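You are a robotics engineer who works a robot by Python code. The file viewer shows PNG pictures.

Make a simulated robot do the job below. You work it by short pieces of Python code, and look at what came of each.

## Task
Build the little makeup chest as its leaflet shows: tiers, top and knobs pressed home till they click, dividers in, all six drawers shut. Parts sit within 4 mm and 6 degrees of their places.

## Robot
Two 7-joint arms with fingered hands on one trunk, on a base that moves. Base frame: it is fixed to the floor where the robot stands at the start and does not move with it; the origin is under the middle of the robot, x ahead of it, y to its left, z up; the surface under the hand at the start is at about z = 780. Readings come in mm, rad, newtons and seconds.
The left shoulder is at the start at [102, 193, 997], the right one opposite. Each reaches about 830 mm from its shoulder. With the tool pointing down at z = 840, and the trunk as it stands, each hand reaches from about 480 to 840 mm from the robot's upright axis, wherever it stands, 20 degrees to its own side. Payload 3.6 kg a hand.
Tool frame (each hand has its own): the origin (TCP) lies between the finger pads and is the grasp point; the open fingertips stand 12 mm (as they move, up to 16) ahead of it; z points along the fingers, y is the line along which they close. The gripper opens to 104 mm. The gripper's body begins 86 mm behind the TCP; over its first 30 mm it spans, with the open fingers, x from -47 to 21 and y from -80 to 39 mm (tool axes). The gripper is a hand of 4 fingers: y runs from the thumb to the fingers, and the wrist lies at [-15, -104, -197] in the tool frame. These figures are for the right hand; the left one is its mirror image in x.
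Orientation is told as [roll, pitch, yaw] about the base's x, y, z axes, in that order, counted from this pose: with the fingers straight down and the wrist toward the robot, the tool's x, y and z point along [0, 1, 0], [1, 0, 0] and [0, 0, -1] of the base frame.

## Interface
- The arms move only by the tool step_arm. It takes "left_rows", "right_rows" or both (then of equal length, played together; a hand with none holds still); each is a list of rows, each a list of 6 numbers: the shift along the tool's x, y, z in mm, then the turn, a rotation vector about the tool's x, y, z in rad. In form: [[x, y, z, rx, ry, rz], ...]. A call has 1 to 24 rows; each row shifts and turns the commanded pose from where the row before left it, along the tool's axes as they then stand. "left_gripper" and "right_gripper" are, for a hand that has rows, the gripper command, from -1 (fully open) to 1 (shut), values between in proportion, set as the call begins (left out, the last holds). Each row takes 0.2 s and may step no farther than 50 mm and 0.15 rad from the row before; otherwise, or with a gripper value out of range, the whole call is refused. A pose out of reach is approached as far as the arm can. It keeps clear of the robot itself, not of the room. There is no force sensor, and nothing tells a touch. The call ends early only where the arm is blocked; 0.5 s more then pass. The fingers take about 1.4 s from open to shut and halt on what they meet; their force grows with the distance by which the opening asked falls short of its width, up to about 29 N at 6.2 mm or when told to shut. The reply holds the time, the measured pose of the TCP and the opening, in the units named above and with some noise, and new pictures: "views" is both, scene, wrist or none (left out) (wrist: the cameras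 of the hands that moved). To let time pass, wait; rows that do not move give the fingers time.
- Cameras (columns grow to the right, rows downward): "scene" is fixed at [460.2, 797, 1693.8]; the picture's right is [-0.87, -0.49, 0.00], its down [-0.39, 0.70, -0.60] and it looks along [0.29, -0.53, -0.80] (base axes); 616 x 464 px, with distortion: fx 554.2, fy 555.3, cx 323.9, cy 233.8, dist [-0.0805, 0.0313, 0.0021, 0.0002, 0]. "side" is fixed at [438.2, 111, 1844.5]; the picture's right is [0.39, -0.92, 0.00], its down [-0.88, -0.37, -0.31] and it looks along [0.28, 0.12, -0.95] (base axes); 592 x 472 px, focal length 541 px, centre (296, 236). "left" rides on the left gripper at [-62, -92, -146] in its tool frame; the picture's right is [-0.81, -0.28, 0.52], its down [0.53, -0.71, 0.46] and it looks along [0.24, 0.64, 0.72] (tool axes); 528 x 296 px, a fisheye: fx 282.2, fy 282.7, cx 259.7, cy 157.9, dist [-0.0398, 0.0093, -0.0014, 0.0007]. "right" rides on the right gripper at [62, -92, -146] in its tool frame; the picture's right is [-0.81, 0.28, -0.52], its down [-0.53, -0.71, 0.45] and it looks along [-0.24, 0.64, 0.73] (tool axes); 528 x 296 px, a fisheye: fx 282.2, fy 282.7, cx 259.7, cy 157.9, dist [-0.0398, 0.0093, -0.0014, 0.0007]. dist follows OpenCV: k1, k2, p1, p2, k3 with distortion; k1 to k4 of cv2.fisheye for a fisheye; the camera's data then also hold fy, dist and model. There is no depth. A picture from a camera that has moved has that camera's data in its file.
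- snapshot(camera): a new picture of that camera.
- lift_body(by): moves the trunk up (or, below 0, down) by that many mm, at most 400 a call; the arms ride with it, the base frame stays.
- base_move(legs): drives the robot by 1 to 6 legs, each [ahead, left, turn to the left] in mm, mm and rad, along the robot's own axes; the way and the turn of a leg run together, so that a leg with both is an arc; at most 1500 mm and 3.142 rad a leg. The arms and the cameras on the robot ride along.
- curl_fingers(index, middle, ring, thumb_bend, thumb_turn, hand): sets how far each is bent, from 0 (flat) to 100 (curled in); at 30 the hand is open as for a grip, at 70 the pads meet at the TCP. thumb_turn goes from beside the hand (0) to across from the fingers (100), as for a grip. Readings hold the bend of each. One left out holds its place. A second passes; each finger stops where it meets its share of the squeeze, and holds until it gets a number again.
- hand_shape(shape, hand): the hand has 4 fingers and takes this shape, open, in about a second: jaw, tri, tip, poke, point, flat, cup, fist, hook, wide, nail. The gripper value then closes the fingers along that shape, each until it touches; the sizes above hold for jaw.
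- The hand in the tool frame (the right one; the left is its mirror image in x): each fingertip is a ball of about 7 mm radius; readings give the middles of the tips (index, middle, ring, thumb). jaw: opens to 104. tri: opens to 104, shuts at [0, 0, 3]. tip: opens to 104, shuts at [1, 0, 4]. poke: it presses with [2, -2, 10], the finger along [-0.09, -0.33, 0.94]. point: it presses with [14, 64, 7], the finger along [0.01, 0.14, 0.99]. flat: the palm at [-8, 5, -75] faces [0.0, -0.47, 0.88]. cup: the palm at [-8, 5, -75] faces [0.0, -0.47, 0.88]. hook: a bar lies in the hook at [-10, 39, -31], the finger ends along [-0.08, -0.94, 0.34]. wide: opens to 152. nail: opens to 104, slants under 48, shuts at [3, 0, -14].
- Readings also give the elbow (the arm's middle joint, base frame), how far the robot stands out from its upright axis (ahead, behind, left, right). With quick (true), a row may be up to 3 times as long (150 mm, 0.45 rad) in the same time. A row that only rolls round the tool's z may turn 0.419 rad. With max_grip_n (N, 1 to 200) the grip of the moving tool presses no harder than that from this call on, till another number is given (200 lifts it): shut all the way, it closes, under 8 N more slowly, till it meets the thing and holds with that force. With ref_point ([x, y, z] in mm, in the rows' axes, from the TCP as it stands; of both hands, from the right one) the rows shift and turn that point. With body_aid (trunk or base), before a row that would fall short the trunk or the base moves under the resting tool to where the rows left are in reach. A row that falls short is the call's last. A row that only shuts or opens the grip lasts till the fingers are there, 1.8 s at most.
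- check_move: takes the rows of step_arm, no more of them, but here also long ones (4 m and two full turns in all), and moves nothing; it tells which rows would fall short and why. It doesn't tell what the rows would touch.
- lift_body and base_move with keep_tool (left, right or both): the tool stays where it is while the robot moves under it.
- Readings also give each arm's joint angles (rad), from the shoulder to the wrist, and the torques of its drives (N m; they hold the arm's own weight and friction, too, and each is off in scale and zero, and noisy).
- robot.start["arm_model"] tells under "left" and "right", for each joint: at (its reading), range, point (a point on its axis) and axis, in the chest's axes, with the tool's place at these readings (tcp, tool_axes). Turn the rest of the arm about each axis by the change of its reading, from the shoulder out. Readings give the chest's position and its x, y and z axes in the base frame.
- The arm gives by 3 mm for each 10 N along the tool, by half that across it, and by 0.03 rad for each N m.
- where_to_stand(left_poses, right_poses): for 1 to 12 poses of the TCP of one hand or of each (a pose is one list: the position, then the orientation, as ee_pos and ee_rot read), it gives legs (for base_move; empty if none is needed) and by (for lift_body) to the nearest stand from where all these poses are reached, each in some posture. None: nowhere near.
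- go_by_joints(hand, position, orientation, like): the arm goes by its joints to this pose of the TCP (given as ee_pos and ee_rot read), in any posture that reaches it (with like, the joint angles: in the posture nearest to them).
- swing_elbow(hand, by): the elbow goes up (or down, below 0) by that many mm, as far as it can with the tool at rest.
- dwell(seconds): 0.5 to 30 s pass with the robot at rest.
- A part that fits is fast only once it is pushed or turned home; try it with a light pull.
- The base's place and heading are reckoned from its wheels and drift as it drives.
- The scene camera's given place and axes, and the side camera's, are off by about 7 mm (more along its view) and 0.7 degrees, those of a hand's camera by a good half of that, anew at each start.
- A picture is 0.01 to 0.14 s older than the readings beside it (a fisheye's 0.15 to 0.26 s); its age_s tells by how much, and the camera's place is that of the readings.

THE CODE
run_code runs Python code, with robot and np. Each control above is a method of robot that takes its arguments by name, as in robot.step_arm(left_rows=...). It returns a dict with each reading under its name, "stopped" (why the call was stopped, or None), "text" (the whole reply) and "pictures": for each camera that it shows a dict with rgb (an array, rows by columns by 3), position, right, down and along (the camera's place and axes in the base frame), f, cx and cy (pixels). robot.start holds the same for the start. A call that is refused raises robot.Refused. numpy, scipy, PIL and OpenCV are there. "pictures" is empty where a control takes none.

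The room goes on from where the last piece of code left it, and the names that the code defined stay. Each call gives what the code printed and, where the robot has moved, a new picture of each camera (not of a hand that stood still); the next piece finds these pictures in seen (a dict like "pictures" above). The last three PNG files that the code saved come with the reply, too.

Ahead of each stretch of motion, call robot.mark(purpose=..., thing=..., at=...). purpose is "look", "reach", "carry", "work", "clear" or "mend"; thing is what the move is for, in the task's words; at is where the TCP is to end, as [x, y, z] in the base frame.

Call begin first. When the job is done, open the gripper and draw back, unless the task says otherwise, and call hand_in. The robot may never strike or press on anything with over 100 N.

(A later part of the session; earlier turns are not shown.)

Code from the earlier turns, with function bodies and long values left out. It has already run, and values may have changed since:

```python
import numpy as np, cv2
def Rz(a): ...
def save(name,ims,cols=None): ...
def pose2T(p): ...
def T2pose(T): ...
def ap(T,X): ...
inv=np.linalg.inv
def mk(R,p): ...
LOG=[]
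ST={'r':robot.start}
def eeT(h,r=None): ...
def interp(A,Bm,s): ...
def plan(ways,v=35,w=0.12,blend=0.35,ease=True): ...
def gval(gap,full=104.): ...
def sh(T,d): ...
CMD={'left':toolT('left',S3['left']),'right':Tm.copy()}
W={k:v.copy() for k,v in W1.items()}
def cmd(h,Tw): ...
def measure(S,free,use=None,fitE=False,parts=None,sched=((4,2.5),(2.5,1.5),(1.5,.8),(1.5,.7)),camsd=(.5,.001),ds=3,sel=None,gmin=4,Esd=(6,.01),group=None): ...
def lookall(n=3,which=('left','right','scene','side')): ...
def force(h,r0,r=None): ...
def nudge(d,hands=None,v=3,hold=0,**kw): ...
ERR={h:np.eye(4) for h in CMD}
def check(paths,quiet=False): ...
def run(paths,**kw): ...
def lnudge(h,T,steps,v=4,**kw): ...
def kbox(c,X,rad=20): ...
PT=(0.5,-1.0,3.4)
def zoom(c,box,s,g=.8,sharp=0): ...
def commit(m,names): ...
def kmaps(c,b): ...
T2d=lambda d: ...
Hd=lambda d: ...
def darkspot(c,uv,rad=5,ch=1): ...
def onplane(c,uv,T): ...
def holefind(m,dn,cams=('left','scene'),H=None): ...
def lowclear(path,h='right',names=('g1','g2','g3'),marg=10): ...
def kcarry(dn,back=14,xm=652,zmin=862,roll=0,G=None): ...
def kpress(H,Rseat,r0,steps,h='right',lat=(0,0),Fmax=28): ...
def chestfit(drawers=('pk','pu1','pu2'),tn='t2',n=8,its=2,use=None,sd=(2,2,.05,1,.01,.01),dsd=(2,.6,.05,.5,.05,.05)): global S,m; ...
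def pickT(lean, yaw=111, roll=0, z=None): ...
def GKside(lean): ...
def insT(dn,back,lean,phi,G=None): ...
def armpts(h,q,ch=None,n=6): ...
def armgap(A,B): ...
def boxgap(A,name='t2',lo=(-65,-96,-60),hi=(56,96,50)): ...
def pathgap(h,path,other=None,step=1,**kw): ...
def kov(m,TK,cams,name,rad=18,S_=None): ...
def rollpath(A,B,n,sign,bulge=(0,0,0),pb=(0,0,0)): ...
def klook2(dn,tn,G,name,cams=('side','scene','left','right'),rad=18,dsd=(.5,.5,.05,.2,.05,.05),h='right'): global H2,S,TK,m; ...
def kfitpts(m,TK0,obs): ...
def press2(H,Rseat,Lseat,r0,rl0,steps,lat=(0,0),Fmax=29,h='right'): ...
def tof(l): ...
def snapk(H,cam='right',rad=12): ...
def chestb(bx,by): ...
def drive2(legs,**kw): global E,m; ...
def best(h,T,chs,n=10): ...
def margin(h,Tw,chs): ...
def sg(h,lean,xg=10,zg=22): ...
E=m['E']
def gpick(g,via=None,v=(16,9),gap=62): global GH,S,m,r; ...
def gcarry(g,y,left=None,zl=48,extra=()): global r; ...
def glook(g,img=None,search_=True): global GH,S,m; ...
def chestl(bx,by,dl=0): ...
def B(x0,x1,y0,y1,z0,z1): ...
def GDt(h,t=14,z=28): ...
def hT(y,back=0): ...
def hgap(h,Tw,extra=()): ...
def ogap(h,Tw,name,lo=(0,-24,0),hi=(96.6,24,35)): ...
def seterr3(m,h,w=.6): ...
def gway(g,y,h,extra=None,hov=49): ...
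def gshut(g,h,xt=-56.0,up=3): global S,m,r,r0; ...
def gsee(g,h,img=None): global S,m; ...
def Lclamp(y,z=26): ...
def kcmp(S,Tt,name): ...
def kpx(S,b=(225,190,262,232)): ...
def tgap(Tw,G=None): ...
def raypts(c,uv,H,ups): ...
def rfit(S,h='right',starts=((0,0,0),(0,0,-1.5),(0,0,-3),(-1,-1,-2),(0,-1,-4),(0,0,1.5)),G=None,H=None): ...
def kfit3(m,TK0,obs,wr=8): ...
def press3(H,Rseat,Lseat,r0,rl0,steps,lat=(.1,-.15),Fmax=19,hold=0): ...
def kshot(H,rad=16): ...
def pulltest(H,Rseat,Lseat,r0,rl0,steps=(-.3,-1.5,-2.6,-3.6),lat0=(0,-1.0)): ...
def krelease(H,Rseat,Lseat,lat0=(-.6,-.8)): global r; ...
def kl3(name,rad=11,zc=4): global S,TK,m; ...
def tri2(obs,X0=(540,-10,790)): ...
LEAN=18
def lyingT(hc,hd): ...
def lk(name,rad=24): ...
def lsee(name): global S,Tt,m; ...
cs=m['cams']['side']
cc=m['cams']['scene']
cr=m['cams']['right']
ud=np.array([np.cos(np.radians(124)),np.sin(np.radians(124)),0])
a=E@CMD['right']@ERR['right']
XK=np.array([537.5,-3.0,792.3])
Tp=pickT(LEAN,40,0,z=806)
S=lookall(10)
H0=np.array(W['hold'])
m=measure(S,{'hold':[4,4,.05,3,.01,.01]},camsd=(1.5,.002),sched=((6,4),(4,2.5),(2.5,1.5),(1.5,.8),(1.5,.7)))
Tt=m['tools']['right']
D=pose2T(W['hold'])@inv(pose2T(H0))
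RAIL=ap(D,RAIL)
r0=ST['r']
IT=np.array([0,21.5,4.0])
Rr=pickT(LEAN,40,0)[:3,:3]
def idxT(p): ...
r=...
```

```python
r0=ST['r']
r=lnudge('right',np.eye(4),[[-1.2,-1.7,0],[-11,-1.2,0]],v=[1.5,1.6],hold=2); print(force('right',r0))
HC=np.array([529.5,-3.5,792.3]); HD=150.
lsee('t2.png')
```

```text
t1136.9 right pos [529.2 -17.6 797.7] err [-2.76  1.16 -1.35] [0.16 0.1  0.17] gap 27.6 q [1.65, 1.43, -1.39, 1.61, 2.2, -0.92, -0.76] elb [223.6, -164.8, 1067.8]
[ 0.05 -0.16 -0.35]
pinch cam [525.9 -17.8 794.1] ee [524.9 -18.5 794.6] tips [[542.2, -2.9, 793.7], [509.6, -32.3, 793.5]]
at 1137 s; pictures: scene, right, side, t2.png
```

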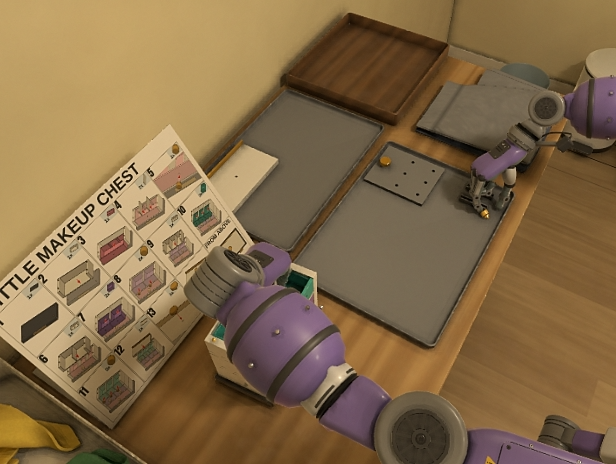

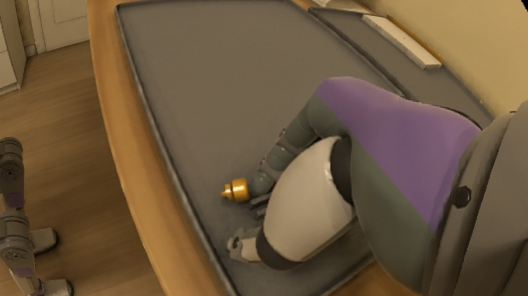

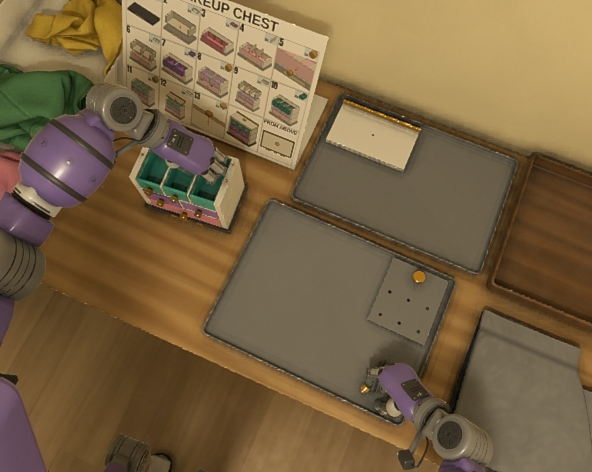

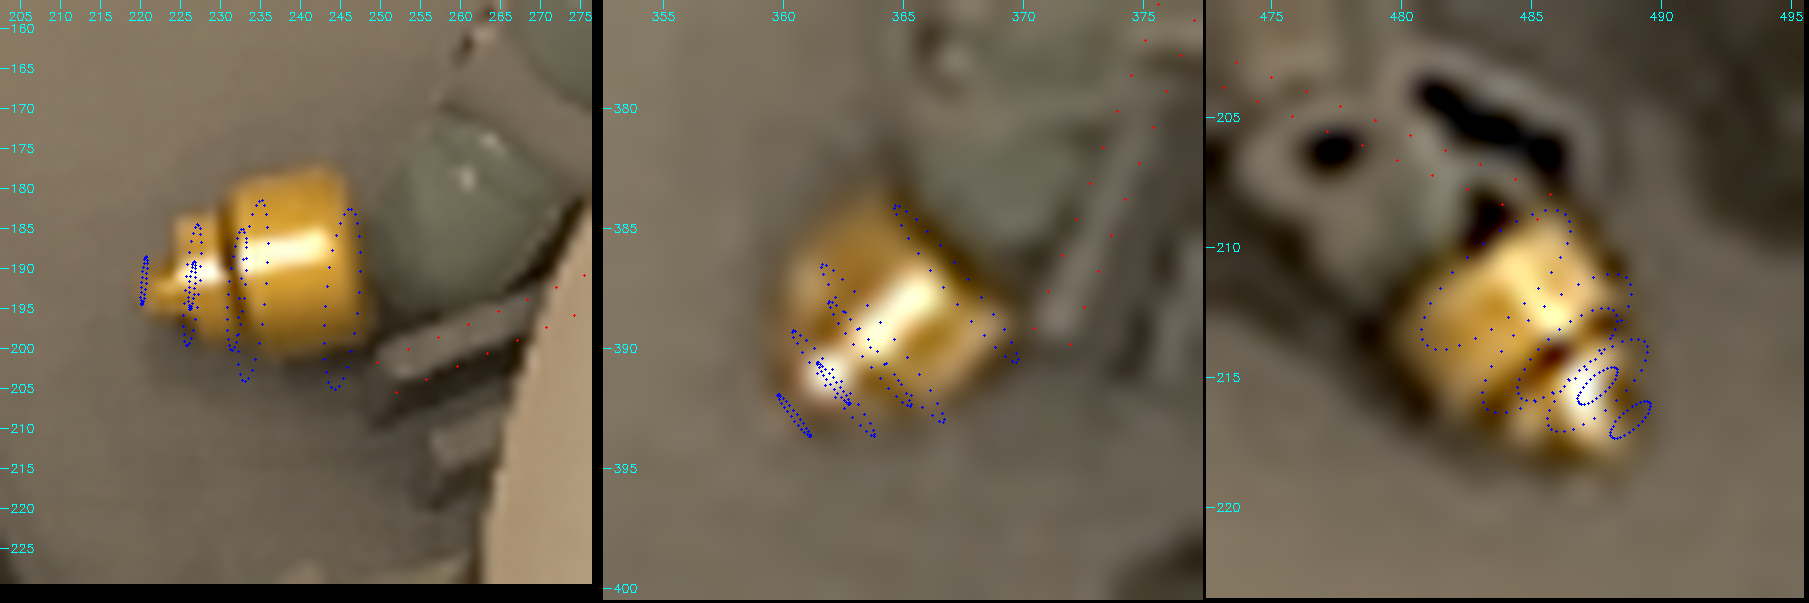

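```python
import inspect
HC=np.array([529.8,-1.2,792.3]); HD=162.
lsee('t1.png')
print(PT, XK, RAIL.round(1).tolist()[:3], len(RAIL))
```

```text
pinch cam [525.9 -17.8 794.1] ee [524.9 -18.5 794.6] tips [[542.1, -2.9, 793.7], [509.6, -32.3, 793.6]]
(0.5, -1.0, 3.4) [537.5  -3.  792.3] [[531.8, -12.1, 793.3], [531.8, -15.1, 793.3], [534.8, -12.2, 793.3]] 42
at 1137 s; pictures: t1.png
```

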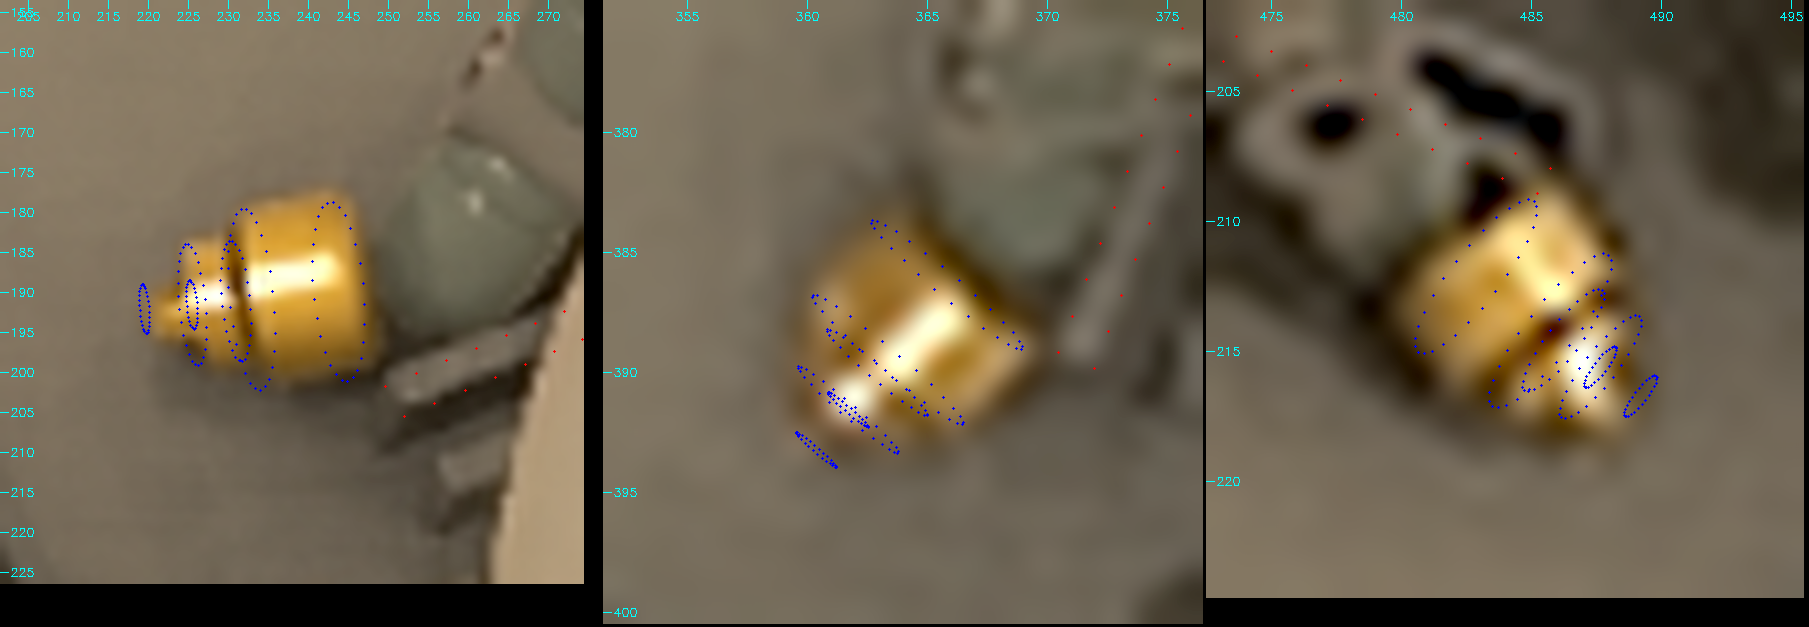

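```python
I0=ap(E@CMD['right'],ST['r']['right_fingertips'])[0]; print(I0, ap(Tt,ST['r']['right_fingertips']).round(1))
def turnabout(Tw,P,deg,d=(0,0,0)):
    return mk(np.eye(3),np.array(P)+np.array(d))@mk(Rz(np.radians(deg)),[0,0,0])@mk(np.eye(3),-np.array(P))@Tw
T0=E@CMD['right']
Ts=[inv(E)@turnabout(T0,I0,15*s,np.array([-5.5,.2,.2])*s) for s in (.25,.5,.75,1)]
for T in Ts: print(ap(E@T,ST['r']['right_fingertips']).round(1).tolist())
c=m['cams']['side']; b=kbox(c,[530,-10,790],60); save('a.png',[zoom(S['side'],b,int(700/(b[2]-b[0])),.8,.5)],1)
```

```text
[543.97  -4.86 795.5 ] [[542.1  -2.9 793.7]
 [539.2 -38.9 839.2]
 [548.3 -53.7 842. ]
 [509.6 -32.3 793.6]]
[[542.6, -4.8, 795.6], [541.9, -40.7, 841.3], [551.9, -54.9, 844.1], [512.0, -36.2, 795.5]]
[[541.2, -4.8, 795.6], [542.9, -40.7, 841.3], [553.7, -54.1, 844.1], [512.7, -38.1, 795.6]]
[[539.8, -4.7, 795.7], [543.8, -40.4, 841.4], [555.6, -53.1, 844.2], [513.6, -39.8, 795.6]]
[[538.5, -4.7, 795.7], [544.8, -40.0, 841.4], [557.3, -51.9, 844.2], [514.6, -41.4, 795.7]]
at 1137 s; pictures: a.png
```

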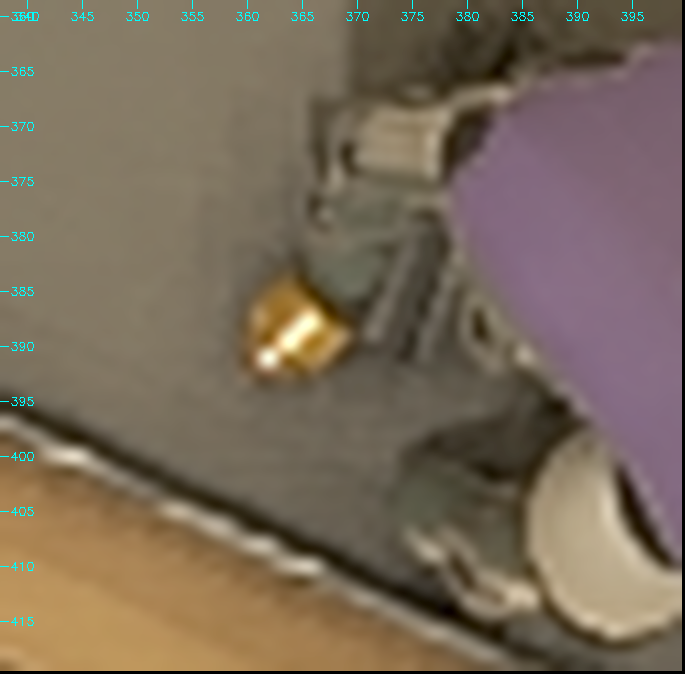

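```python
robot.mark(purpose='mend',thing='small knob',at=(E@Ts[-1])[:3,3].round().tolist())
r=run(plan({'right':Ts},v=3,w=.08,ease=False),hold=2,show=False)
HC=np.array([526.3,-0.3,792.3]); HD=165.
lsee('t2.png')
```

```text
pinch cam [526.3 -21.8 793.9] ee [524.6 -22.7 794.2] tips [[538.2, -3.2, 793.6], [514.3, -39.9, 793.3]]
at 1138 s; pictures: scene, right, side, t2.png
```

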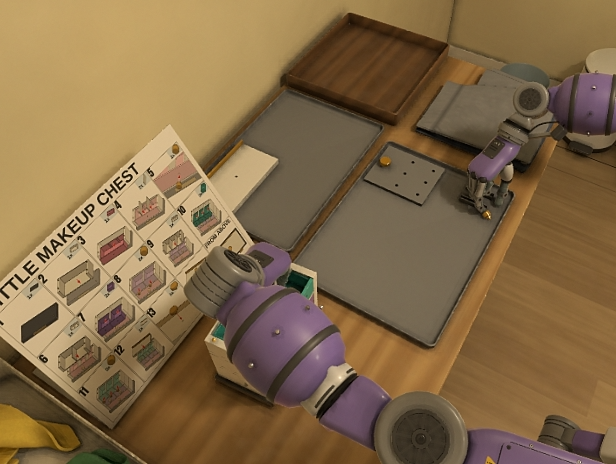

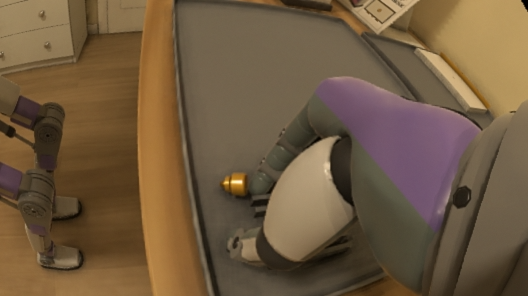

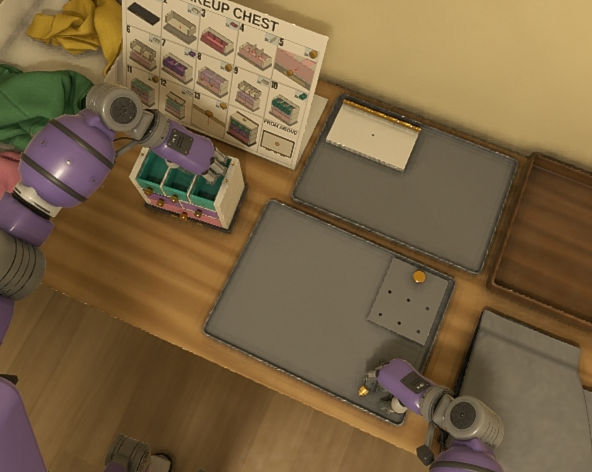

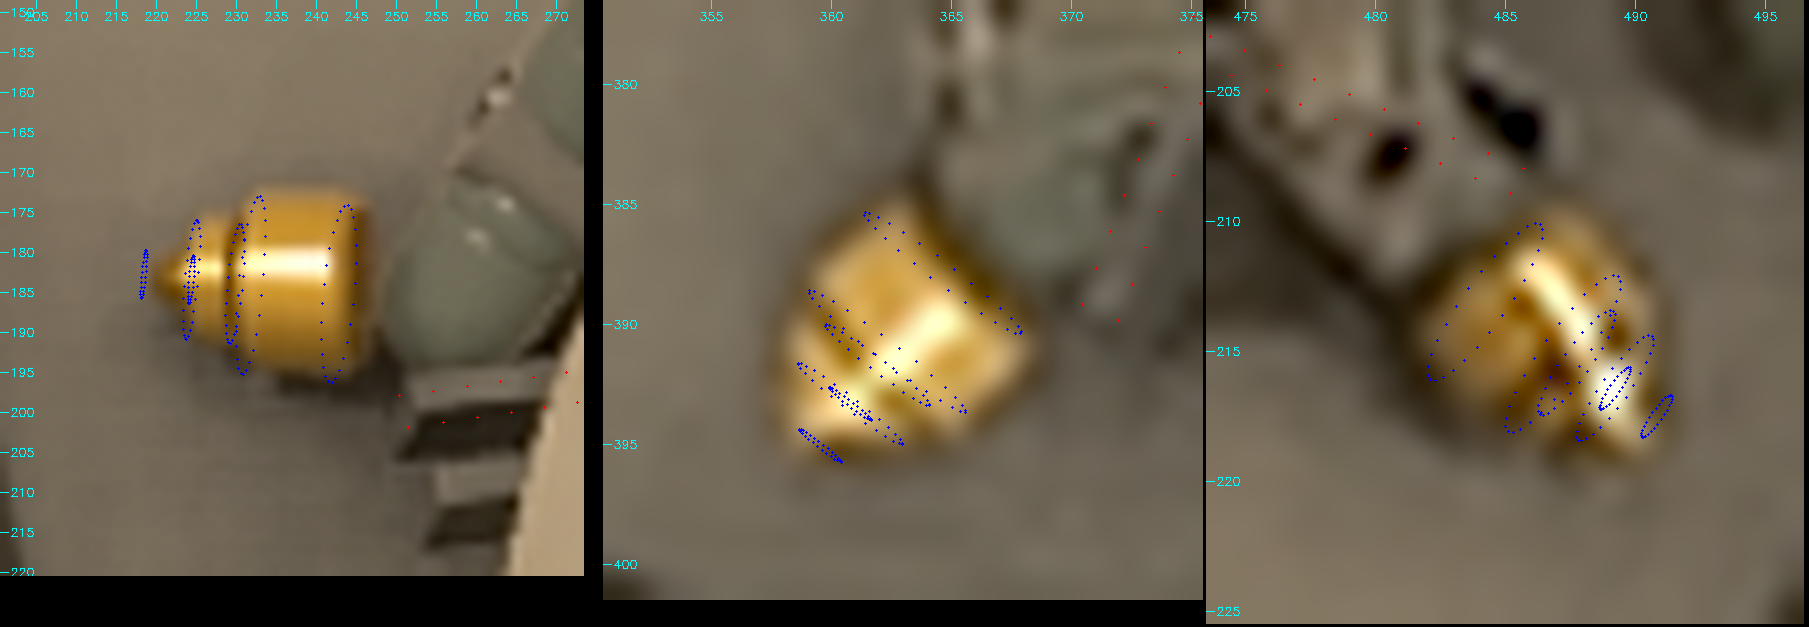

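```python
import linecache
ks=[k for k in linecache.cache if 'cell' in k or 'code' in k or k.startswith('<')]
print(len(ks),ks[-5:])
def cell(n):
    k=[k for k in ks if str(n) in k and k.replace(str(n),'').translate(str.maketrans('','','0123456789'))==k.replace(str(n),'')]
    return ''.join(linecache.cache[k[0]][2])
for n in range(208,224):
    try: print('#####',n); print(cell(n)[:2200])
    except Exception as e: print(e)
```

```text
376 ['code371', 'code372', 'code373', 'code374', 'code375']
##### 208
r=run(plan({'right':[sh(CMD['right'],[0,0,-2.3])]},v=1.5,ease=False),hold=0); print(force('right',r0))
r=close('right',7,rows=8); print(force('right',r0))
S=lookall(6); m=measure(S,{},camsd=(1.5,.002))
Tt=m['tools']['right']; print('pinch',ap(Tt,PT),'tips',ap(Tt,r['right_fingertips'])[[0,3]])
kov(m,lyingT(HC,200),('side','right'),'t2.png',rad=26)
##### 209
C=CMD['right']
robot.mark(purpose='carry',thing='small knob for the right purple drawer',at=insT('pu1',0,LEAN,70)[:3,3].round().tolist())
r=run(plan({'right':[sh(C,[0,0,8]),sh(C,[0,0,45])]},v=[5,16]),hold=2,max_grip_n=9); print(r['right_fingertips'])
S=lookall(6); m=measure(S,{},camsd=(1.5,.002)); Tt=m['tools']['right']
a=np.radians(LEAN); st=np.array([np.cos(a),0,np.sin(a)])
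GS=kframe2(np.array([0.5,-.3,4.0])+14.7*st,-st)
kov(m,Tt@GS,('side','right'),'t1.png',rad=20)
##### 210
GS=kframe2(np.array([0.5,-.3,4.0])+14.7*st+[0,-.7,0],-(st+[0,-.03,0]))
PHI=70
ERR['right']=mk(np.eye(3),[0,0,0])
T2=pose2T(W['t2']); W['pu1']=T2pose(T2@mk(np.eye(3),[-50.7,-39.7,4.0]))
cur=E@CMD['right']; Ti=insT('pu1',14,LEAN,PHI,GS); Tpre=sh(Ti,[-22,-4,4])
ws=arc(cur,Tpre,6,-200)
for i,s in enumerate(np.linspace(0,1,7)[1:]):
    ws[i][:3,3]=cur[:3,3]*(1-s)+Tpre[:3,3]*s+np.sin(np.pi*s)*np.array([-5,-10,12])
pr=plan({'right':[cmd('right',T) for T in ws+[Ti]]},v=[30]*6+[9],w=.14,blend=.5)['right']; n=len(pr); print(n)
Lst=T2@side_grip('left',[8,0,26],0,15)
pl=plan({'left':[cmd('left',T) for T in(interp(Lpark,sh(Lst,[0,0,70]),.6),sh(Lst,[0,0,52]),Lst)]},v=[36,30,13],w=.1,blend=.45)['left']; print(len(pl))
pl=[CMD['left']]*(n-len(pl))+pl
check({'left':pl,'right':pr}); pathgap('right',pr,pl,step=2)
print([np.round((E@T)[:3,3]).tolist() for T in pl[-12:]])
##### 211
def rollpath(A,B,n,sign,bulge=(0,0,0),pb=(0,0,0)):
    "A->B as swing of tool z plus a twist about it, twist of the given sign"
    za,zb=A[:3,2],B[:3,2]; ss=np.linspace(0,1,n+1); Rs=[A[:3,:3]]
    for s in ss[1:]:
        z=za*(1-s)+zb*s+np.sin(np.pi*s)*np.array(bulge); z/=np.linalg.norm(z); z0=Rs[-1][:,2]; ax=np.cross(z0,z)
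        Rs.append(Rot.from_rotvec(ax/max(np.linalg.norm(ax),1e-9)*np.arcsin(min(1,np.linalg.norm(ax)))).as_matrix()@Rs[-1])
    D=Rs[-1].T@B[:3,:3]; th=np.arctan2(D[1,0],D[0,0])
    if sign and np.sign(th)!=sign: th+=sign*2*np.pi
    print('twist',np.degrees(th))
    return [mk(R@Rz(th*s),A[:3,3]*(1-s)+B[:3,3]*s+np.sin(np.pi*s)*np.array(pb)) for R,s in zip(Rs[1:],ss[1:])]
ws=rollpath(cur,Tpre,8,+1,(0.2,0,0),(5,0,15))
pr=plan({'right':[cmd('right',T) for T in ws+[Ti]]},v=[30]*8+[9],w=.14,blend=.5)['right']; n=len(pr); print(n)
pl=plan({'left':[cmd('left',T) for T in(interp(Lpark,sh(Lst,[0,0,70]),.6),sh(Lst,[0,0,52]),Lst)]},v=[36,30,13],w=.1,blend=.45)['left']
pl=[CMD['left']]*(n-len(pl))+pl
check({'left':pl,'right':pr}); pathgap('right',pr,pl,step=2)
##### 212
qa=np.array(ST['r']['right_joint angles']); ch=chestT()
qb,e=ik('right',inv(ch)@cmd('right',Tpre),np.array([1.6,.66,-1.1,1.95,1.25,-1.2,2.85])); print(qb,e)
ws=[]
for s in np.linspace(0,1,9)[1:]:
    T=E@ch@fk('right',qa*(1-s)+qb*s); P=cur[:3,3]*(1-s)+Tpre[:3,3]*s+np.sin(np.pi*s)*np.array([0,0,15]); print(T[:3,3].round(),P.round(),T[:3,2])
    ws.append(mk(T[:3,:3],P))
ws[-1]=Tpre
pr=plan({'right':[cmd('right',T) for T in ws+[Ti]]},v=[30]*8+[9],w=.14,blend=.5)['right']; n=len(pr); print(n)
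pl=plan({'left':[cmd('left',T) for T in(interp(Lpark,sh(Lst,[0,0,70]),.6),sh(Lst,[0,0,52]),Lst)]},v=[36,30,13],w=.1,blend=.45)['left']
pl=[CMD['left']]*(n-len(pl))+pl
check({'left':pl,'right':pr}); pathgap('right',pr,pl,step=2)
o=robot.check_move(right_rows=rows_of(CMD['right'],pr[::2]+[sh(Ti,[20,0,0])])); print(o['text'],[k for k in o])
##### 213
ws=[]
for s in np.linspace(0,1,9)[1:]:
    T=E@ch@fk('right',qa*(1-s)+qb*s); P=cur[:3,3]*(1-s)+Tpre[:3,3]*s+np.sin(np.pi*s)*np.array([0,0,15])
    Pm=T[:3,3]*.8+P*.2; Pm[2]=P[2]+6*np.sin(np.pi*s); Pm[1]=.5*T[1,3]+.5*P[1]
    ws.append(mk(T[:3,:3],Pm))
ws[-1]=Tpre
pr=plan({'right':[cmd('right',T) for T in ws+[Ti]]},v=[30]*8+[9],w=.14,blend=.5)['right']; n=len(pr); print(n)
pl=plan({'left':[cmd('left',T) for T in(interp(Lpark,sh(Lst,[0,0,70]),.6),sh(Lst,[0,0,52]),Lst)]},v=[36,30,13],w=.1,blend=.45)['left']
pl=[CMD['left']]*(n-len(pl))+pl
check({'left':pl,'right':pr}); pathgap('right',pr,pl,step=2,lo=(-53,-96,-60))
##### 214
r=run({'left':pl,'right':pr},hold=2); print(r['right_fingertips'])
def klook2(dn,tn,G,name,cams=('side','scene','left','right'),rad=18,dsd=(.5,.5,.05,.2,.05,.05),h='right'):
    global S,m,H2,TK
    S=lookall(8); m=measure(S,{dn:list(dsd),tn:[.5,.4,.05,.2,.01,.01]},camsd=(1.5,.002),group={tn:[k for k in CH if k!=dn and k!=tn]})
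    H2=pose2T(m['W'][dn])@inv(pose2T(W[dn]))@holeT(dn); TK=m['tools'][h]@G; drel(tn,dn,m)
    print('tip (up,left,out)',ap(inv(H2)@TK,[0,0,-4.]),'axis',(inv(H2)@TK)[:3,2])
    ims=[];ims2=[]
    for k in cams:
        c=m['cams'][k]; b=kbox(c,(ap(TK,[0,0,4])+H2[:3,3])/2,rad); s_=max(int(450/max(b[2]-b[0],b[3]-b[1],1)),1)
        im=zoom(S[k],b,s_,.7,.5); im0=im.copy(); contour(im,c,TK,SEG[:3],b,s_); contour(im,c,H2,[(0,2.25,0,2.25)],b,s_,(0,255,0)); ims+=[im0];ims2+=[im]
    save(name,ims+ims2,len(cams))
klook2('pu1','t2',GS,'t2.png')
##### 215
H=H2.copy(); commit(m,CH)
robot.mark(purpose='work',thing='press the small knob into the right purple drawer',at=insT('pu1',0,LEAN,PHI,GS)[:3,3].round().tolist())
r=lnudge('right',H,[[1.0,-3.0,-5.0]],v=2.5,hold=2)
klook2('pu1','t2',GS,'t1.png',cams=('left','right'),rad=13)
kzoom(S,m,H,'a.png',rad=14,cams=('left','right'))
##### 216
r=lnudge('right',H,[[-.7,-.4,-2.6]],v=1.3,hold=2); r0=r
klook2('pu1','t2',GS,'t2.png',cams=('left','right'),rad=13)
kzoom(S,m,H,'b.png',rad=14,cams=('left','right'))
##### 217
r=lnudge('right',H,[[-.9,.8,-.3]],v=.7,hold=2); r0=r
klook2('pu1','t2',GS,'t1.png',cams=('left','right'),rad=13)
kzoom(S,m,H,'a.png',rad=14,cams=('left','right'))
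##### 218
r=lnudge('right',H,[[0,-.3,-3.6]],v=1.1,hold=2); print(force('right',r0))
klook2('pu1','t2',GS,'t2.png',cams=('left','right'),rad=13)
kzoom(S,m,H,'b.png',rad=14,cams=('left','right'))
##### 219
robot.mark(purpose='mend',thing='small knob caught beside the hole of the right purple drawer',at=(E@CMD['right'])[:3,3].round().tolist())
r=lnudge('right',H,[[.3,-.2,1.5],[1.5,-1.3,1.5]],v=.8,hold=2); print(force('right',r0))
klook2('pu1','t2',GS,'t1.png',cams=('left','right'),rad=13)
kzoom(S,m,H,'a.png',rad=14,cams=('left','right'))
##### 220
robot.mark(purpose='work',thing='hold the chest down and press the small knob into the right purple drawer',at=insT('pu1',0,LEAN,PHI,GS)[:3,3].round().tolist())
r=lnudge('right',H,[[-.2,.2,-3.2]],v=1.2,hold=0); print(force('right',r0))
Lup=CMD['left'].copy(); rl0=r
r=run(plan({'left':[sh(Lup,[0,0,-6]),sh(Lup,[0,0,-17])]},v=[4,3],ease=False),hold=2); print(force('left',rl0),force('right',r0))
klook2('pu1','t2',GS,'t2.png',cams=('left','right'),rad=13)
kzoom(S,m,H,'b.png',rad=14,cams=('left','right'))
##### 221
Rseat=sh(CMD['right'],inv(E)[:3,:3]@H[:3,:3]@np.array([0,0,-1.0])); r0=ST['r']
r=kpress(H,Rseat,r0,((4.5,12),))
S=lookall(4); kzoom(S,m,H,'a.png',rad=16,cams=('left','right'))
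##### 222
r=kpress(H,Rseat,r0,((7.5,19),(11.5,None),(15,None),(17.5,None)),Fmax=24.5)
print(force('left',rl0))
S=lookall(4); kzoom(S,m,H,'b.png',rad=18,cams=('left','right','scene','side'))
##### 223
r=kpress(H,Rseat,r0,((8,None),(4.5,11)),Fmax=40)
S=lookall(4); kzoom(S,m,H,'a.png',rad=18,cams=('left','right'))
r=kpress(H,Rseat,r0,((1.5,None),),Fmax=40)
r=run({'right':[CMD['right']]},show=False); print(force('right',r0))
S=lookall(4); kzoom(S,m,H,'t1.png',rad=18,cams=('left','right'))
at 1138 s; pictures: none, as the robot has not moved
```

```python
for n in list(range(204,208))+list(range(224,240)):
    try: print('#####',n); print(cell(n)[:1300])
    except Exception as e: print(e)
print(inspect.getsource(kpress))
```

```text
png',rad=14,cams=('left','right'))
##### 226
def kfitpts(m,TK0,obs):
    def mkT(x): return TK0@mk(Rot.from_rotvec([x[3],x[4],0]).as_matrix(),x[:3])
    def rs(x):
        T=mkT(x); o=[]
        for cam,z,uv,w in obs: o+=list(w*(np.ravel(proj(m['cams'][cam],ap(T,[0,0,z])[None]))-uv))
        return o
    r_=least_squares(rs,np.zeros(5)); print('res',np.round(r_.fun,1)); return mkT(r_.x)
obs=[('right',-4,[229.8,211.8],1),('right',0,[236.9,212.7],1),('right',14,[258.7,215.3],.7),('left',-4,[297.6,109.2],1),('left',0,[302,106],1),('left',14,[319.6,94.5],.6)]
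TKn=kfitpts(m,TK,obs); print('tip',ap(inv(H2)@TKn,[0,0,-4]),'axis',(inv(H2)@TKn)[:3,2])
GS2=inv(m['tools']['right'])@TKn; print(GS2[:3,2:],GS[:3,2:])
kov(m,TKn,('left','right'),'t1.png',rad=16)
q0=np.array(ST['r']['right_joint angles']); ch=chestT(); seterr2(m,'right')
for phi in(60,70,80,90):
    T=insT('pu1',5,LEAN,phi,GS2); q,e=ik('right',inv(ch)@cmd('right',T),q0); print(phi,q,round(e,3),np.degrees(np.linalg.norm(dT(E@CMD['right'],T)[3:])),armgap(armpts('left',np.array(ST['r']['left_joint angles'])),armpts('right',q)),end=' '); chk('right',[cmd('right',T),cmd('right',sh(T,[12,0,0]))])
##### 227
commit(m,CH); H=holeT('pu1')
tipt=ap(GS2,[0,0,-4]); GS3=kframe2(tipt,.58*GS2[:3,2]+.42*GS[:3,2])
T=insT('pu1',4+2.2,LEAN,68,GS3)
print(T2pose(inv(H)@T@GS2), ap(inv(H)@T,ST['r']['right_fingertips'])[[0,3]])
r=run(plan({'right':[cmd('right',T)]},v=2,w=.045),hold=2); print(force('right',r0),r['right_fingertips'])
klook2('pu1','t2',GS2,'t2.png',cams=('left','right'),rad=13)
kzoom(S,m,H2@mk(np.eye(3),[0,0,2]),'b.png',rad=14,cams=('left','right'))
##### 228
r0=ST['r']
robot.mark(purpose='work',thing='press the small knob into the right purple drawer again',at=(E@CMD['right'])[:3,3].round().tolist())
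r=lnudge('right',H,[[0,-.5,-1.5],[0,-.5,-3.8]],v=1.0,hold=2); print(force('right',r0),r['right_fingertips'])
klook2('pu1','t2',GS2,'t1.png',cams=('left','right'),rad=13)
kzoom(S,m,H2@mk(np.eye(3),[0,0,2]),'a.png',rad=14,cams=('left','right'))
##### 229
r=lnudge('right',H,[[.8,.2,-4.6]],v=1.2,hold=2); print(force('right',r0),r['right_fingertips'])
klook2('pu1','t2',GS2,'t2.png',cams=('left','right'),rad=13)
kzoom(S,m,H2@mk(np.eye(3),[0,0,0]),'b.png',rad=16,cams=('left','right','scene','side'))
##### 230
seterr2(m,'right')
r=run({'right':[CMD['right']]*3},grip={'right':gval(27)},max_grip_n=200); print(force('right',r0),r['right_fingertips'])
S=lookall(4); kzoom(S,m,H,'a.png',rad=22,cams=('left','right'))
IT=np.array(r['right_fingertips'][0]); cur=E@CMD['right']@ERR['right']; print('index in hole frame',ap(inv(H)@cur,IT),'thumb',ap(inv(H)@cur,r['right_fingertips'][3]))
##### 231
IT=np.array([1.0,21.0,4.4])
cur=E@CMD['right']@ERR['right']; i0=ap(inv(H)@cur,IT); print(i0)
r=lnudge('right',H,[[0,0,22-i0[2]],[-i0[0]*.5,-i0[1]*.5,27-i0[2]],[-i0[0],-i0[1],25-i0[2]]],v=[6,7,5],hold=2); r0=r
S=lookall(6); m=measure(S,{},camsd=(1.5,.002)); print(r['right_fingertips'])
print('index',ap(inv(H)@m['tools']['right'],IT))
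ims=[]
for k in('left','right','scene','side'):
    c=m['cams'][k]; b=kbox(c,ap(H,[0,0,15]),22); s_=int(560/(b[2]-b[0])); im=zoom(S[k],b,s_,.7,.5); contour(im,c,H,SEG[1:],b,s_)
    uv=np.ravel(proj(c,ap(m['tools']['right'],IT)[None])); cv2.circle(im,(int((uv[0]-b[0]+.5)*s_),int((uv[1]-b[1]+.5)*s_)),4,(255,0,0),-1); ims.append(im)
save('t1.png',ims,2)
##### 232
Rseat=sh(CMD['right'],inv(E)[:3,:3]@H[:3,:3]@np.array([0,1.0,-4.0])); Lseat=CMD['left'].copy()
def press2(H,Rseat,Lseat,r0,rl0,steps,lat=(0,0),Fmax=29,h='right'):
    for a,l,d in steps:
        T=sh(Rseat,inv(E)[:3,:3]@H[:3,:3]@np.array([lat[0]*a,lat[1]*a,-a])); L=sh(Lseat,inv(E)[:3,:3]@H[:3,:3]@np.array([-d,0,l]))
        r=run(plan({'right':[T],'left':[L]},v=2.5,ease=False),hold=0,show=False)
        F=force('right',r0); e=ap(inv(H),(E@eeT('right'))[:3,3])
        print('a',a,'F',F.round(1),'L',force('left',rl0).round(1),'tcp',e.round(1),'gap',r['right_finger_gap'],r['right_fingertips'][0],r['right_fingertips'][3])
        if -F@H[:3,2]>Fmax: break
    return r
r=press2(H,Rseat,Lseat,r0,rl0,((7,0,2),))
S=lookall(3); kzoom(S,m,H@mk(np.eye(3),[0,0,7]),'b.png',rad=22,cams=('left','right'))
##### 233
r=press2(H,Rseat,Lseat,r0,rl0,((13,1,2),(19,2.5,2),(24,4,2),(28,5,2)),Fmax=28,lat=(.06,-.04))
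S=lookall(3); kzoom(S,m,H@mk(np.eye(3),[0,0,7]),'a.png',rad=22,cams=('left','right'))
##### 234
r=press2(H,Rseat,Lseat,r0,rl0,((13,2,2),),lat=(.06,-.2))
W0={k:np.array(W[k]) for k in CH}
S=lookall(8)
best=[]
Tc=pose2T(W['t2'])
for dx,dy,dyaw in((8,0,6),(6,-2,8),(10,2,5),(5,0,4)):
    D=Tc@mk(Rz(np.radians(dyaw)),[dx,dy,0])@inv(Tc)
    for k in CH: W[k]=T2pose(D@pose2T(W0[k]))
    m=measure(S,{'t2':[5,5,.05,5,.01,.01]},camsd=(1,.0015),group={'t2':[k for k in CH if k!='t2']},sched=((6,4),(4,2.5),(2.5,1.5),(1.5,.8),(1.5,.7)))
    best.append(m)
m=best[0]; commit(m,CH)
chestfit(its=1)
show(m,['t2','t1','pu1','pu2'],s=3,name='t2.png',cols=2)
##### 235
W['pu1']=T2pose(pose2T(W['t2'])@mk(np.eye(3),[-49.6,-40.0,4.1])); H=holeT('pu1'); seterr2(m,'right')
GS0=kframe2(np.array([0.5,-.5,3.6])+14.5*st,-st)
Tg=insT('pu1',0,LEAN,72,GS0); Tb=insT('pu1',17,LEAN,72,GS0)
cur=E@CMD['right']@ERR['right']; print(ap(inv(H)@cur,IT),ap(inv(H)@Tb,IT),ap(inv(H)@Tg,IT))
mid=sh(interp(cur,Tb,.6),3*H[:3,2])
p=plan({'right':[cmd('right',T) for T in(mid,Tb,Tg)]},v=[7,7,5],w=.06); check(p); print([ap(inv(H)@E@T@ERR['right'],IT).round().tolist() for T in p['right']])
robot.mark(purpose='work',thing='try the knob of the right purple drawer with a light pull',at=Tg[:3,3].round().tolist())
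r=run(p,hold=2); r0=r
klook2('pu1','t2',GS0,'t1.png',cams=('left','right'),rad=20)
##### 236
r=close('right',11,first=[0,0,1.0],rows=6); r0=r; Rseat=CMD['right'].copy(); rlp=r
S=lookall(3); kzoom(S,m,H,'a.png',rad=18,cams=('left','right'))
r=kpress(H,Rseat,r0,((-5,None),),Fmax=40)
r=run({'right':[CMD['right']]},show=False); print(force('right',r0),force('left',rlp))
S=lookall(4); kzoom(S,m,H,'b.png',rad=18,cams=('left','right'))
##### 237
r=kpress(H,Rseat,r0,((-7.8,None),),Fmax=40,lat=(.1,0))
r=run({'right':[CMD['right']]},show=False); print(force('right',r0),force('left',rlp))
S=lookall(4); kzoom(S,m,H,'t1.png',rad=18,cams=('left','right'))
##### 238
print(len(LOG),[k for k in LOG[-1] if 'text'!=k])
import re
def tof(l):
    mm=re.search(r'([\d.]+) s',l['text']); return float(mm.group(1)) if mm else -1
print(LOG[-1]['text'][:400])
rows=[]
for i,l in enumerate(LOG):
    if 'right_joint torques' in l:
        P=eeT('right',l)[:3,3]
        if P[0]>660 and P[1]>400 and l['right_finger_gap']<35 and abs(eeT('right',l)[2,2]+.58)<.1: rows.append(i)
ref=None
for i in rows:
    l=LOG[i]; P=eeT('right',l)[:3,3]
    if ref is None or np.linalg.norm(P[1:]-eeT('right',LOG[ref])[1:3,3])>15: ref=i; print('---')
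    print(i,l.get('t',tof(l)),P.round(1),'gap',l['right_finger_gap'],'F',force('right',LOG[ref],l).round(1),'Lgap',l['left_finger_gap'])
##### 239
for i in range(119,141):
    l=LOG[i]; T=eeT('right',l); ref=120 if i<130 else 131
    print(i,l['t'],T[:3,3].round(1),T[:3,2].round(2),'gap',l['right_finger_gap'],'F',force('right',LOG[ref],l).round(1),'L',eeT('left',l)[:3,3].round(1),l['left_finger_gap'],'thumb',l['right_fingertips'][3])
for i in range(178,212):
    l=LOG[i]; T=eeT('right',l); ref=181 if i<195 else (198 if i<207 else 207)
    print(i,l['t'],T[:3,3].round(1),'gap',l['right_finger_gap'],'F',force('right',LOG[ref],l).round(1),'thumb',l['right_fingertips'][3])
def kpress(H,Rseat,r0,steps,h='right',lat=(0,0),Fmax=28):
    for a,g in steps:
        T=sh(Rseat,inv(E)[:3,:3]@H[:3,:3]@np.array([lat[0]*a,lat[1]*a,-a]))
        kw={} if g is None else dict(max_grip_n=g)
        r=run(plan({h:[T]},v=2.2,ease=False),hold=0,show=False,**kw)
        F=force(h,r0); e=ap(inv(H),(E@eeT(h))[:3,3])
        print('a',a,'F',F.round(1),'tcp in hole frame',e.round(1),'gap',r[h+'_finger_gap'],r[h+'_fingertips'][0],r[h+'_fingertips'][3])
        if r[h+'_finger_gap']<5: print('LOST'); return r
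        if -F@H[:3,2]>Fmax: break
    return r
at 1138 s; pictures: none, as the robot has not moved
```

```python
for n in list(range(205,208))+[224,225]:
    try: print('#####',n); print(cell(n)[:1300])
    except Exception as e: print(e)
for i in range(178,212):
    l=LOG[i]; T=eeT('right',l); ref=181 if i<195 else (198 if i<207 else 207)
    print(i,l['t'],T[:3,3].round(1),'gap',l['right_finger_gap'],'F',force('right',LOG[ref],l).round(1),l['right_fingertips'][0],l['right_fingertips'][3])
```

```text
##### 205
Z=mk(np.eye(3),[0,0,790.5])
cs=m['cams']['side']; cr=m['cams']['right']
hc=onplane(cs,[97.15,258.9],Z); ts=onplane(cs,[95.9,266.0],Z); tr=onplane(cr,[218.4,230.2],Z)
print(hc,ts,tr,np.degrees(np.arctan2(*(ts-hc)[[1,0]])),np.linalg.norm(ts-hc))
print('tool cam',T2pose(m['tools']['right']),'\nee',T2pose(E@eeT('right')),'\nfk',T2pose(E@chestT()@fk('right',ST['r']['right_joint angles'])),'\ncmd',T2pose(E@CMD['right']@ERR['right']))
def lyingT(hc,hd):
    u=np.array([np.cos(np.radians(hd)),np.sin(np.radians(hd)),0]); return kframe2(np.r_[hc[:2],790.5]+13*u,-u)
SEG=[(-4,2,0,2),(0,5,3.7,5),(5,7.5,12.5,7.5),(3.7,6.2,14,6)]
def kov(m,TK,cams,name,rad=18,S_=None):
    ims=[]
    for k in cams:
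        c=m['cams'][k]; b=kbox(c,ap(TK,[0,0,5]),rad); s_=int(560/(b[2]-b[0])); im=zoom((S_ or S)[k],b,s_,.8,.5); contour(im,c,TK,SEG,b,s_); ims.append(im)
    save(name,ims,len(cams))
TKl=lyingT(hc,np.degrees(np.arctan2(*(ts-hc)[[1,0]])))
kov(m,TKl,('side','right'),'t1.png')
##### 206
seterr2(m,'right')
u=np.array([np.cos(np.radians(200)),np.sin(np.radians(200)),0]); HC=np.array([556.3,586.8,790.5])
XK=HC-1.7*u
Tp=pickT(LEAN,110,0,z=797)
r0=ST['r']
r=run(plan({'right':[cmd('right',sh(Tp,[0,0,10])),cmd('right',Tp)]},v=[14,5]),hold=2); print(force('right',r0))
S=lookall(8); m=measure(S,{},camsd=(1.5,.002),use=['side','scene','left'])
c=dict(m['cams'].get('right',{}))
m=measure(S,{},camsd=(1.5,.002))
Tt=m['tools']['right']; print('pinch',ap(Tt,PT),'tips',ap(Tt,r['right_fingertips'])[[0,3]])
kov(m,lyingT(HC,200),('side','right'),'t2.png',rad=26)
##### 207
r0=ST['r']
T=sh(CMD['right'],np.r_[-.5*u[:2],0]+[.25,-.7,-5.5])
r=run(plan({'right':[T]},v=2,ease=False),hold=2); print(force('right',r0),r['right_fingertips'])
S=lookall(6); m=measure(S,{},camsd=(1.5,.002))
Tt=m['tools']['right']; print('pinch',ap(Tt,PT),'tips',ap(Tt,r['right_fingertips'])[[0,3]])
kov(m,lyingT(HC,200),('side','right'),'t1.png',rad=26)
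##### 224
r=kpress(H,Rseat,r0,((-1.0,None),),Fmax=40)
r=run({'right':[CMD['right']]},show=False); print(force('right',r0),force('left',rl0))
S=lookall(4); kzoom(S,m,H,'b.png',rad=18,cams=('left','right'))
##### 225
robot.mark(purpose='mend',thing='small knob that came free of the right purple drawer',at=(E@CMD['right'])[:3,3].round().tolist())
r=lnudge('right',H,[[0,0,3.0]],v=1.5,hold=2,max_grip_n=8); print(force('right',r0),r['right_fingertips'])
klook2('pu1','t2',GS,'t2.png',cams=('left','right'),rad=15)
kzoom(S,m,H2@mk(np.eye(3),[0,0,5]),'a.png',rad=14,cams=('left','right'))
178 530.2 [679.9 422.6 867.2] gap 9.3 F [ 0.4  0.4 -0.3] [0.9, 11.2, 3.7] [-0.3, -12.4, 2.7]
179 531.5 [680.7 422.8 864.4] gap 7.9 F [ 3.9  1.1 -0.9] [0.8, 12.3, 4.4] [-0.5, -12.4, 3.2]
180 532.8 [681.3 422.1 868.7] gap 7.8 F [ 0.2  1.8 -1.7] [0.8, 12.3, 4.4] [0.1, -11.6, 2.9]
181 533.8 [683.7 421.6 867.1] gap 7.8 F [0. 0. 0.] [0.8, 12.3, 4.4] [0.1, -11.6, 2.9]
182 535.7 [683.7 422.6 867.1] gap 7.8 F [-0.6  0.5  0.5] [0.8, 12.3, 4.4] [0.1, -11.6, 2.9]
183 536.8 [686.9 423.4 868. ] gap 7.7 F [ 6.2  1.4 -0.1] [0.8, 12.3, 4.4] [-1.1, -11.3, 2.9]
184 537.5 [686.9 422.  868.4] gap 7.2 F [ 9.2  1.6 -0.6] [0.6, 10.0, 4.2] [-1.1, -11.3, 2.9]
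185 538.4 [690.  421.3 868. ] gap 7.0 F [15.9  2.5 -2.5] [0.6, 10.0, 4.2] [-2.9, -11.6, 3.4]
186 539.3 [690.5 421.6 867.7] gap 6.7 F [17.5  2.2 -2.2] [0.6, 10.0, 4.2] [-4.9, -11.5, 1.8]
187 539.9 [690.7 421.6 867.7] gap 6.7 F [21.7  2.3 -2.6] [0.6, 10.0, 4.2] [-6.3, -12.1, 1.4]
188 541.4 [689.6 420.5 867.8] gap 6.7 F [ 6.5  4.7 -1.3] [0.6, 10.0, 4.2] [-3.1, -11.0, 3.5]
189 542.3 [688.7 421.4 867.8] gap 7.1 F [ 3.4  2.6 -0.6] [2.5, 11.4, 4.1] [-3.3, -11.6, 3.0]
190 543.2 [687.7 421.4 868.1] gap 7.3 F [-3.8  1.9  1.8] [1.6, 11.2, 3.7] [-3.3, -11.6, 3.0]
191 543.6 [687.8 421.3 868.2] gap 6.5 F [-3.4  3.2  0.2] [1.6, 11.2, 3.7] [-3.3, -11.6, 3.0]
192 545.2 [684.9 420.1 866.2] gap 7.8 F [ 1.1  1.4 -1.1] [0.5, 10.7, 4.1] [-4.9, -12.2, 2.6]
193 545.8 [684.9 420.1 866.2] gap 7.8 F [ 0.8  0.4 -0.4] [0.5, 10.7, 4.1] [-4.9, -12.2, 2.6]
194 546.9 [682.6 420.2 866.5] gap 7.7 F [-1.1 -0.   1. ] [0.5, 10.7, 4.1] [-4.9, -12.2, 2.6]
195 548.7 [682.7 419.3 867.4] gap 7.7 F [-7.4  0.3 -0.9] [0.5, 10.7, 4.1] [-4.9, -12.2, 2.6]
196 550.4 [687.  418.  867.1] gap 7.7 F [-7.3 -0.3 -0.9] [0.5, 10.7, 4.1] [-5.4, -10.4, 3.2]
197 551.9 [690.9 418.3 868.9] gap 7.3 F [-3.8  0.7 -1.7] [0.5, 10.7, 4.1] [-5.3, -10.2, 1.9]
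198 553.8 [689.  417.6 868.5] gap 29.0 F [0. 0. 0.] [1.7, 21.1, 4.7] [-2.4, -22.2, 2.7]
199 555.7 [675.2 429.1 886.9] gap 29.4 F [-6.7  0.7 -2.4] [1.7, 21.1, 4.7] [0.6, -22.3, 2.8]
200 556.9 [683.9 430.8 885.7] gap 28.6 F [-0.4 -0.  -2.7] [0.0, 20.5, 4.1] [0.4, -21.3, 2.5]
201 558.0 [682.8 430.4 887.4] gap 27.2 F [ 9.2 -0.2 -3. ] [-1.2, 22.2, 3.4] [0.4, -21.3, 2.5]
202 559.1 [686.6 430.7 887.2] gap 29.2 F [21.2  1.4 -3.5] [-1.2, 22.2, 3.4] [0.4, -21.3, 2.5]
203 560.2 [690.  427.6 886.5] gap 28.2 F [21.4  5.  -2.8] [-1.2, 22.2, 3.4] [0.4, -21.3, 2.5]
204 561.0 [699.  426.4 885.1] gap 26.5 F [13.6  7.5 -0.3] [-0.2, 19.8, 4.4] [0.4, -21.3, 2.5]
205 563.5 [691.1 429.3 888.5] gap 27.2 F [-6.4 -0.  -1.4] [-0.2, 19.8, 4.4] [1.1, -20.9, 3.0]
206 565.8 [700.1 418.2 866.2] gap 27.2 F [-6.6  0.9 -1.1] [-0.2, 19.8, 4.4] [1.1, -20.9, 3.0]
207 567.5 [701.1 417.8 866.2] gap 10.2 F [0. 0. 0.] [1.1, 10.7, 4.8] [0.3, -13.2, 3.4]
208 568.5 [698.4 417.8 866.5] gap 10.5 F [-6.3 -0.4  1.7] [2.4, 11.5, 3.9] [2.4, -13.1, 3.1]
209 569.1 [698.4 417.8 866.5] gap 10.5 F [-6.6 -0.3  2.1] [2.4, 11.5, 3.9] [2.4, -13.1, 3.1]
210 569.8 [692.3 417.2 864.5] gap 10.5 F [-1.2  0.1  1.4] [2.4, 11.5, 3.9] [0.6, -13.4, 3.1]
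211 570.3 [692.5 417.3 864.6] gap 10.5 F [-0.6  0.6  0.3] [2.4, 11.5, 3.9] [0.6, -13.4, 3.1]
at 1138 s; pictures: none, as the robot has not moved
```

```python
HC=np.array([527.2,0.2,792.3]); HD=167.
u=np.array([np.cos(np.radians(HD)),np.sin(np.radians(HD)),0]); XK=HC-.5*u
seterr3(m,'right'); print(T2pose(ERR['right']))
YAW=74
cur=E@CMD['right']@ERR['right']
Tp=pickT(LEAN,YAW,0,z=801); Tup=pickT(LEAN,YAW-6,0,z=810)
ws=[sh(cur,[2,0,5]),sh(interp(cur,Tup,.3),[1,0,9]),Tup,Tp]
ft=np.array(ST['r']['right_fingertips'])
p=plan({'right':[cmd('right',T) for T in ws]},v=[4,7,7,4],w=.09)
for T in p['right']: print(ap(E@T@ERR['right'],ft)[[0,3]].round(1).tolist())
print(check(p))
```

```text
[ 0.66  0.33  2.44 -0.07  0.22 -0.22]
[[538.3, -3.6, 795.6], [514.4, -40.3, 795.4]]
[[539.2, -2.8, 799.4], [515.6, -39.7, 799.2]]
[[538.4, 1.3, 804.4], [516.2, -36.4, 804.3]]
[[537.4, 6.8, 807.7], [517.1, -32.0, 807.6]]
[[536.3, 13.6, 808.6], [518.5, -26.4, 808.6]]
[[535.3, 19.3, 808.5], [519.8, -21.7, 808.7]]
[[534.3, 21.1, 805.9], [520.8, -20.6, 806.1]]
[[533.4, 21.4, 802.1], [521.8, -20.9, 802.3]]
[[533.0, 21.5, 800.4], [522.2, -21.0, 800.6]]
9 rows: every row is in reach
True
at 1138 s; pictures: scene, side
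```

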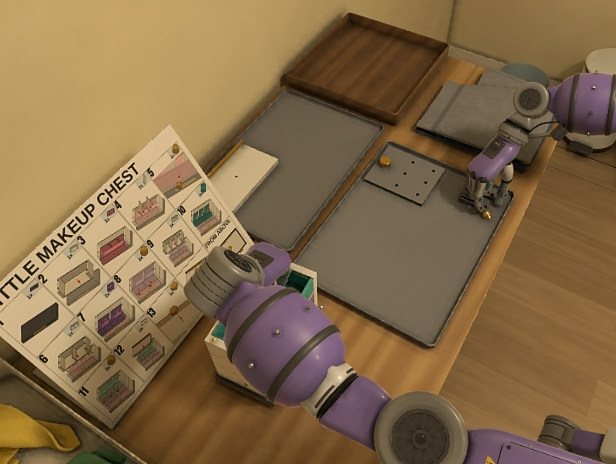

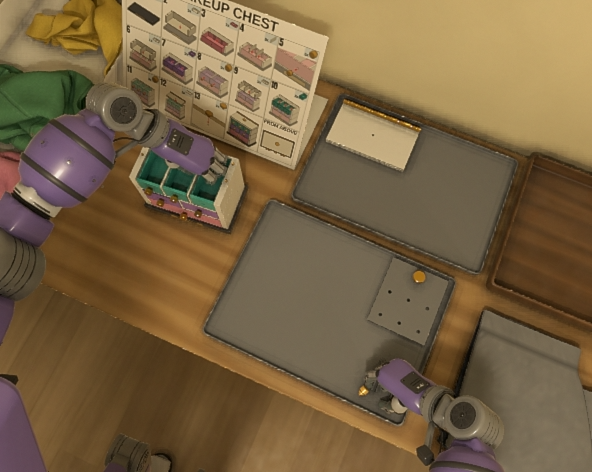

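```python
robot.mark(purpose='reach',thing='small knob for the right green drawer',at=pickT(LEAN,YAW,0,z=792.6)[:3,3].round().tolist())
r=run(p,hold=2,show=False)
lsee('t1.png')
```

```text
pinch cam [527.2  -0.2 801.5] ee [527.5   1.8 802. ] tips [[532.5, 21.1, 800.8], [521.6, -21.3, 801.3]]
at 1141 s; pictures: scene, right, side, t1.png
```

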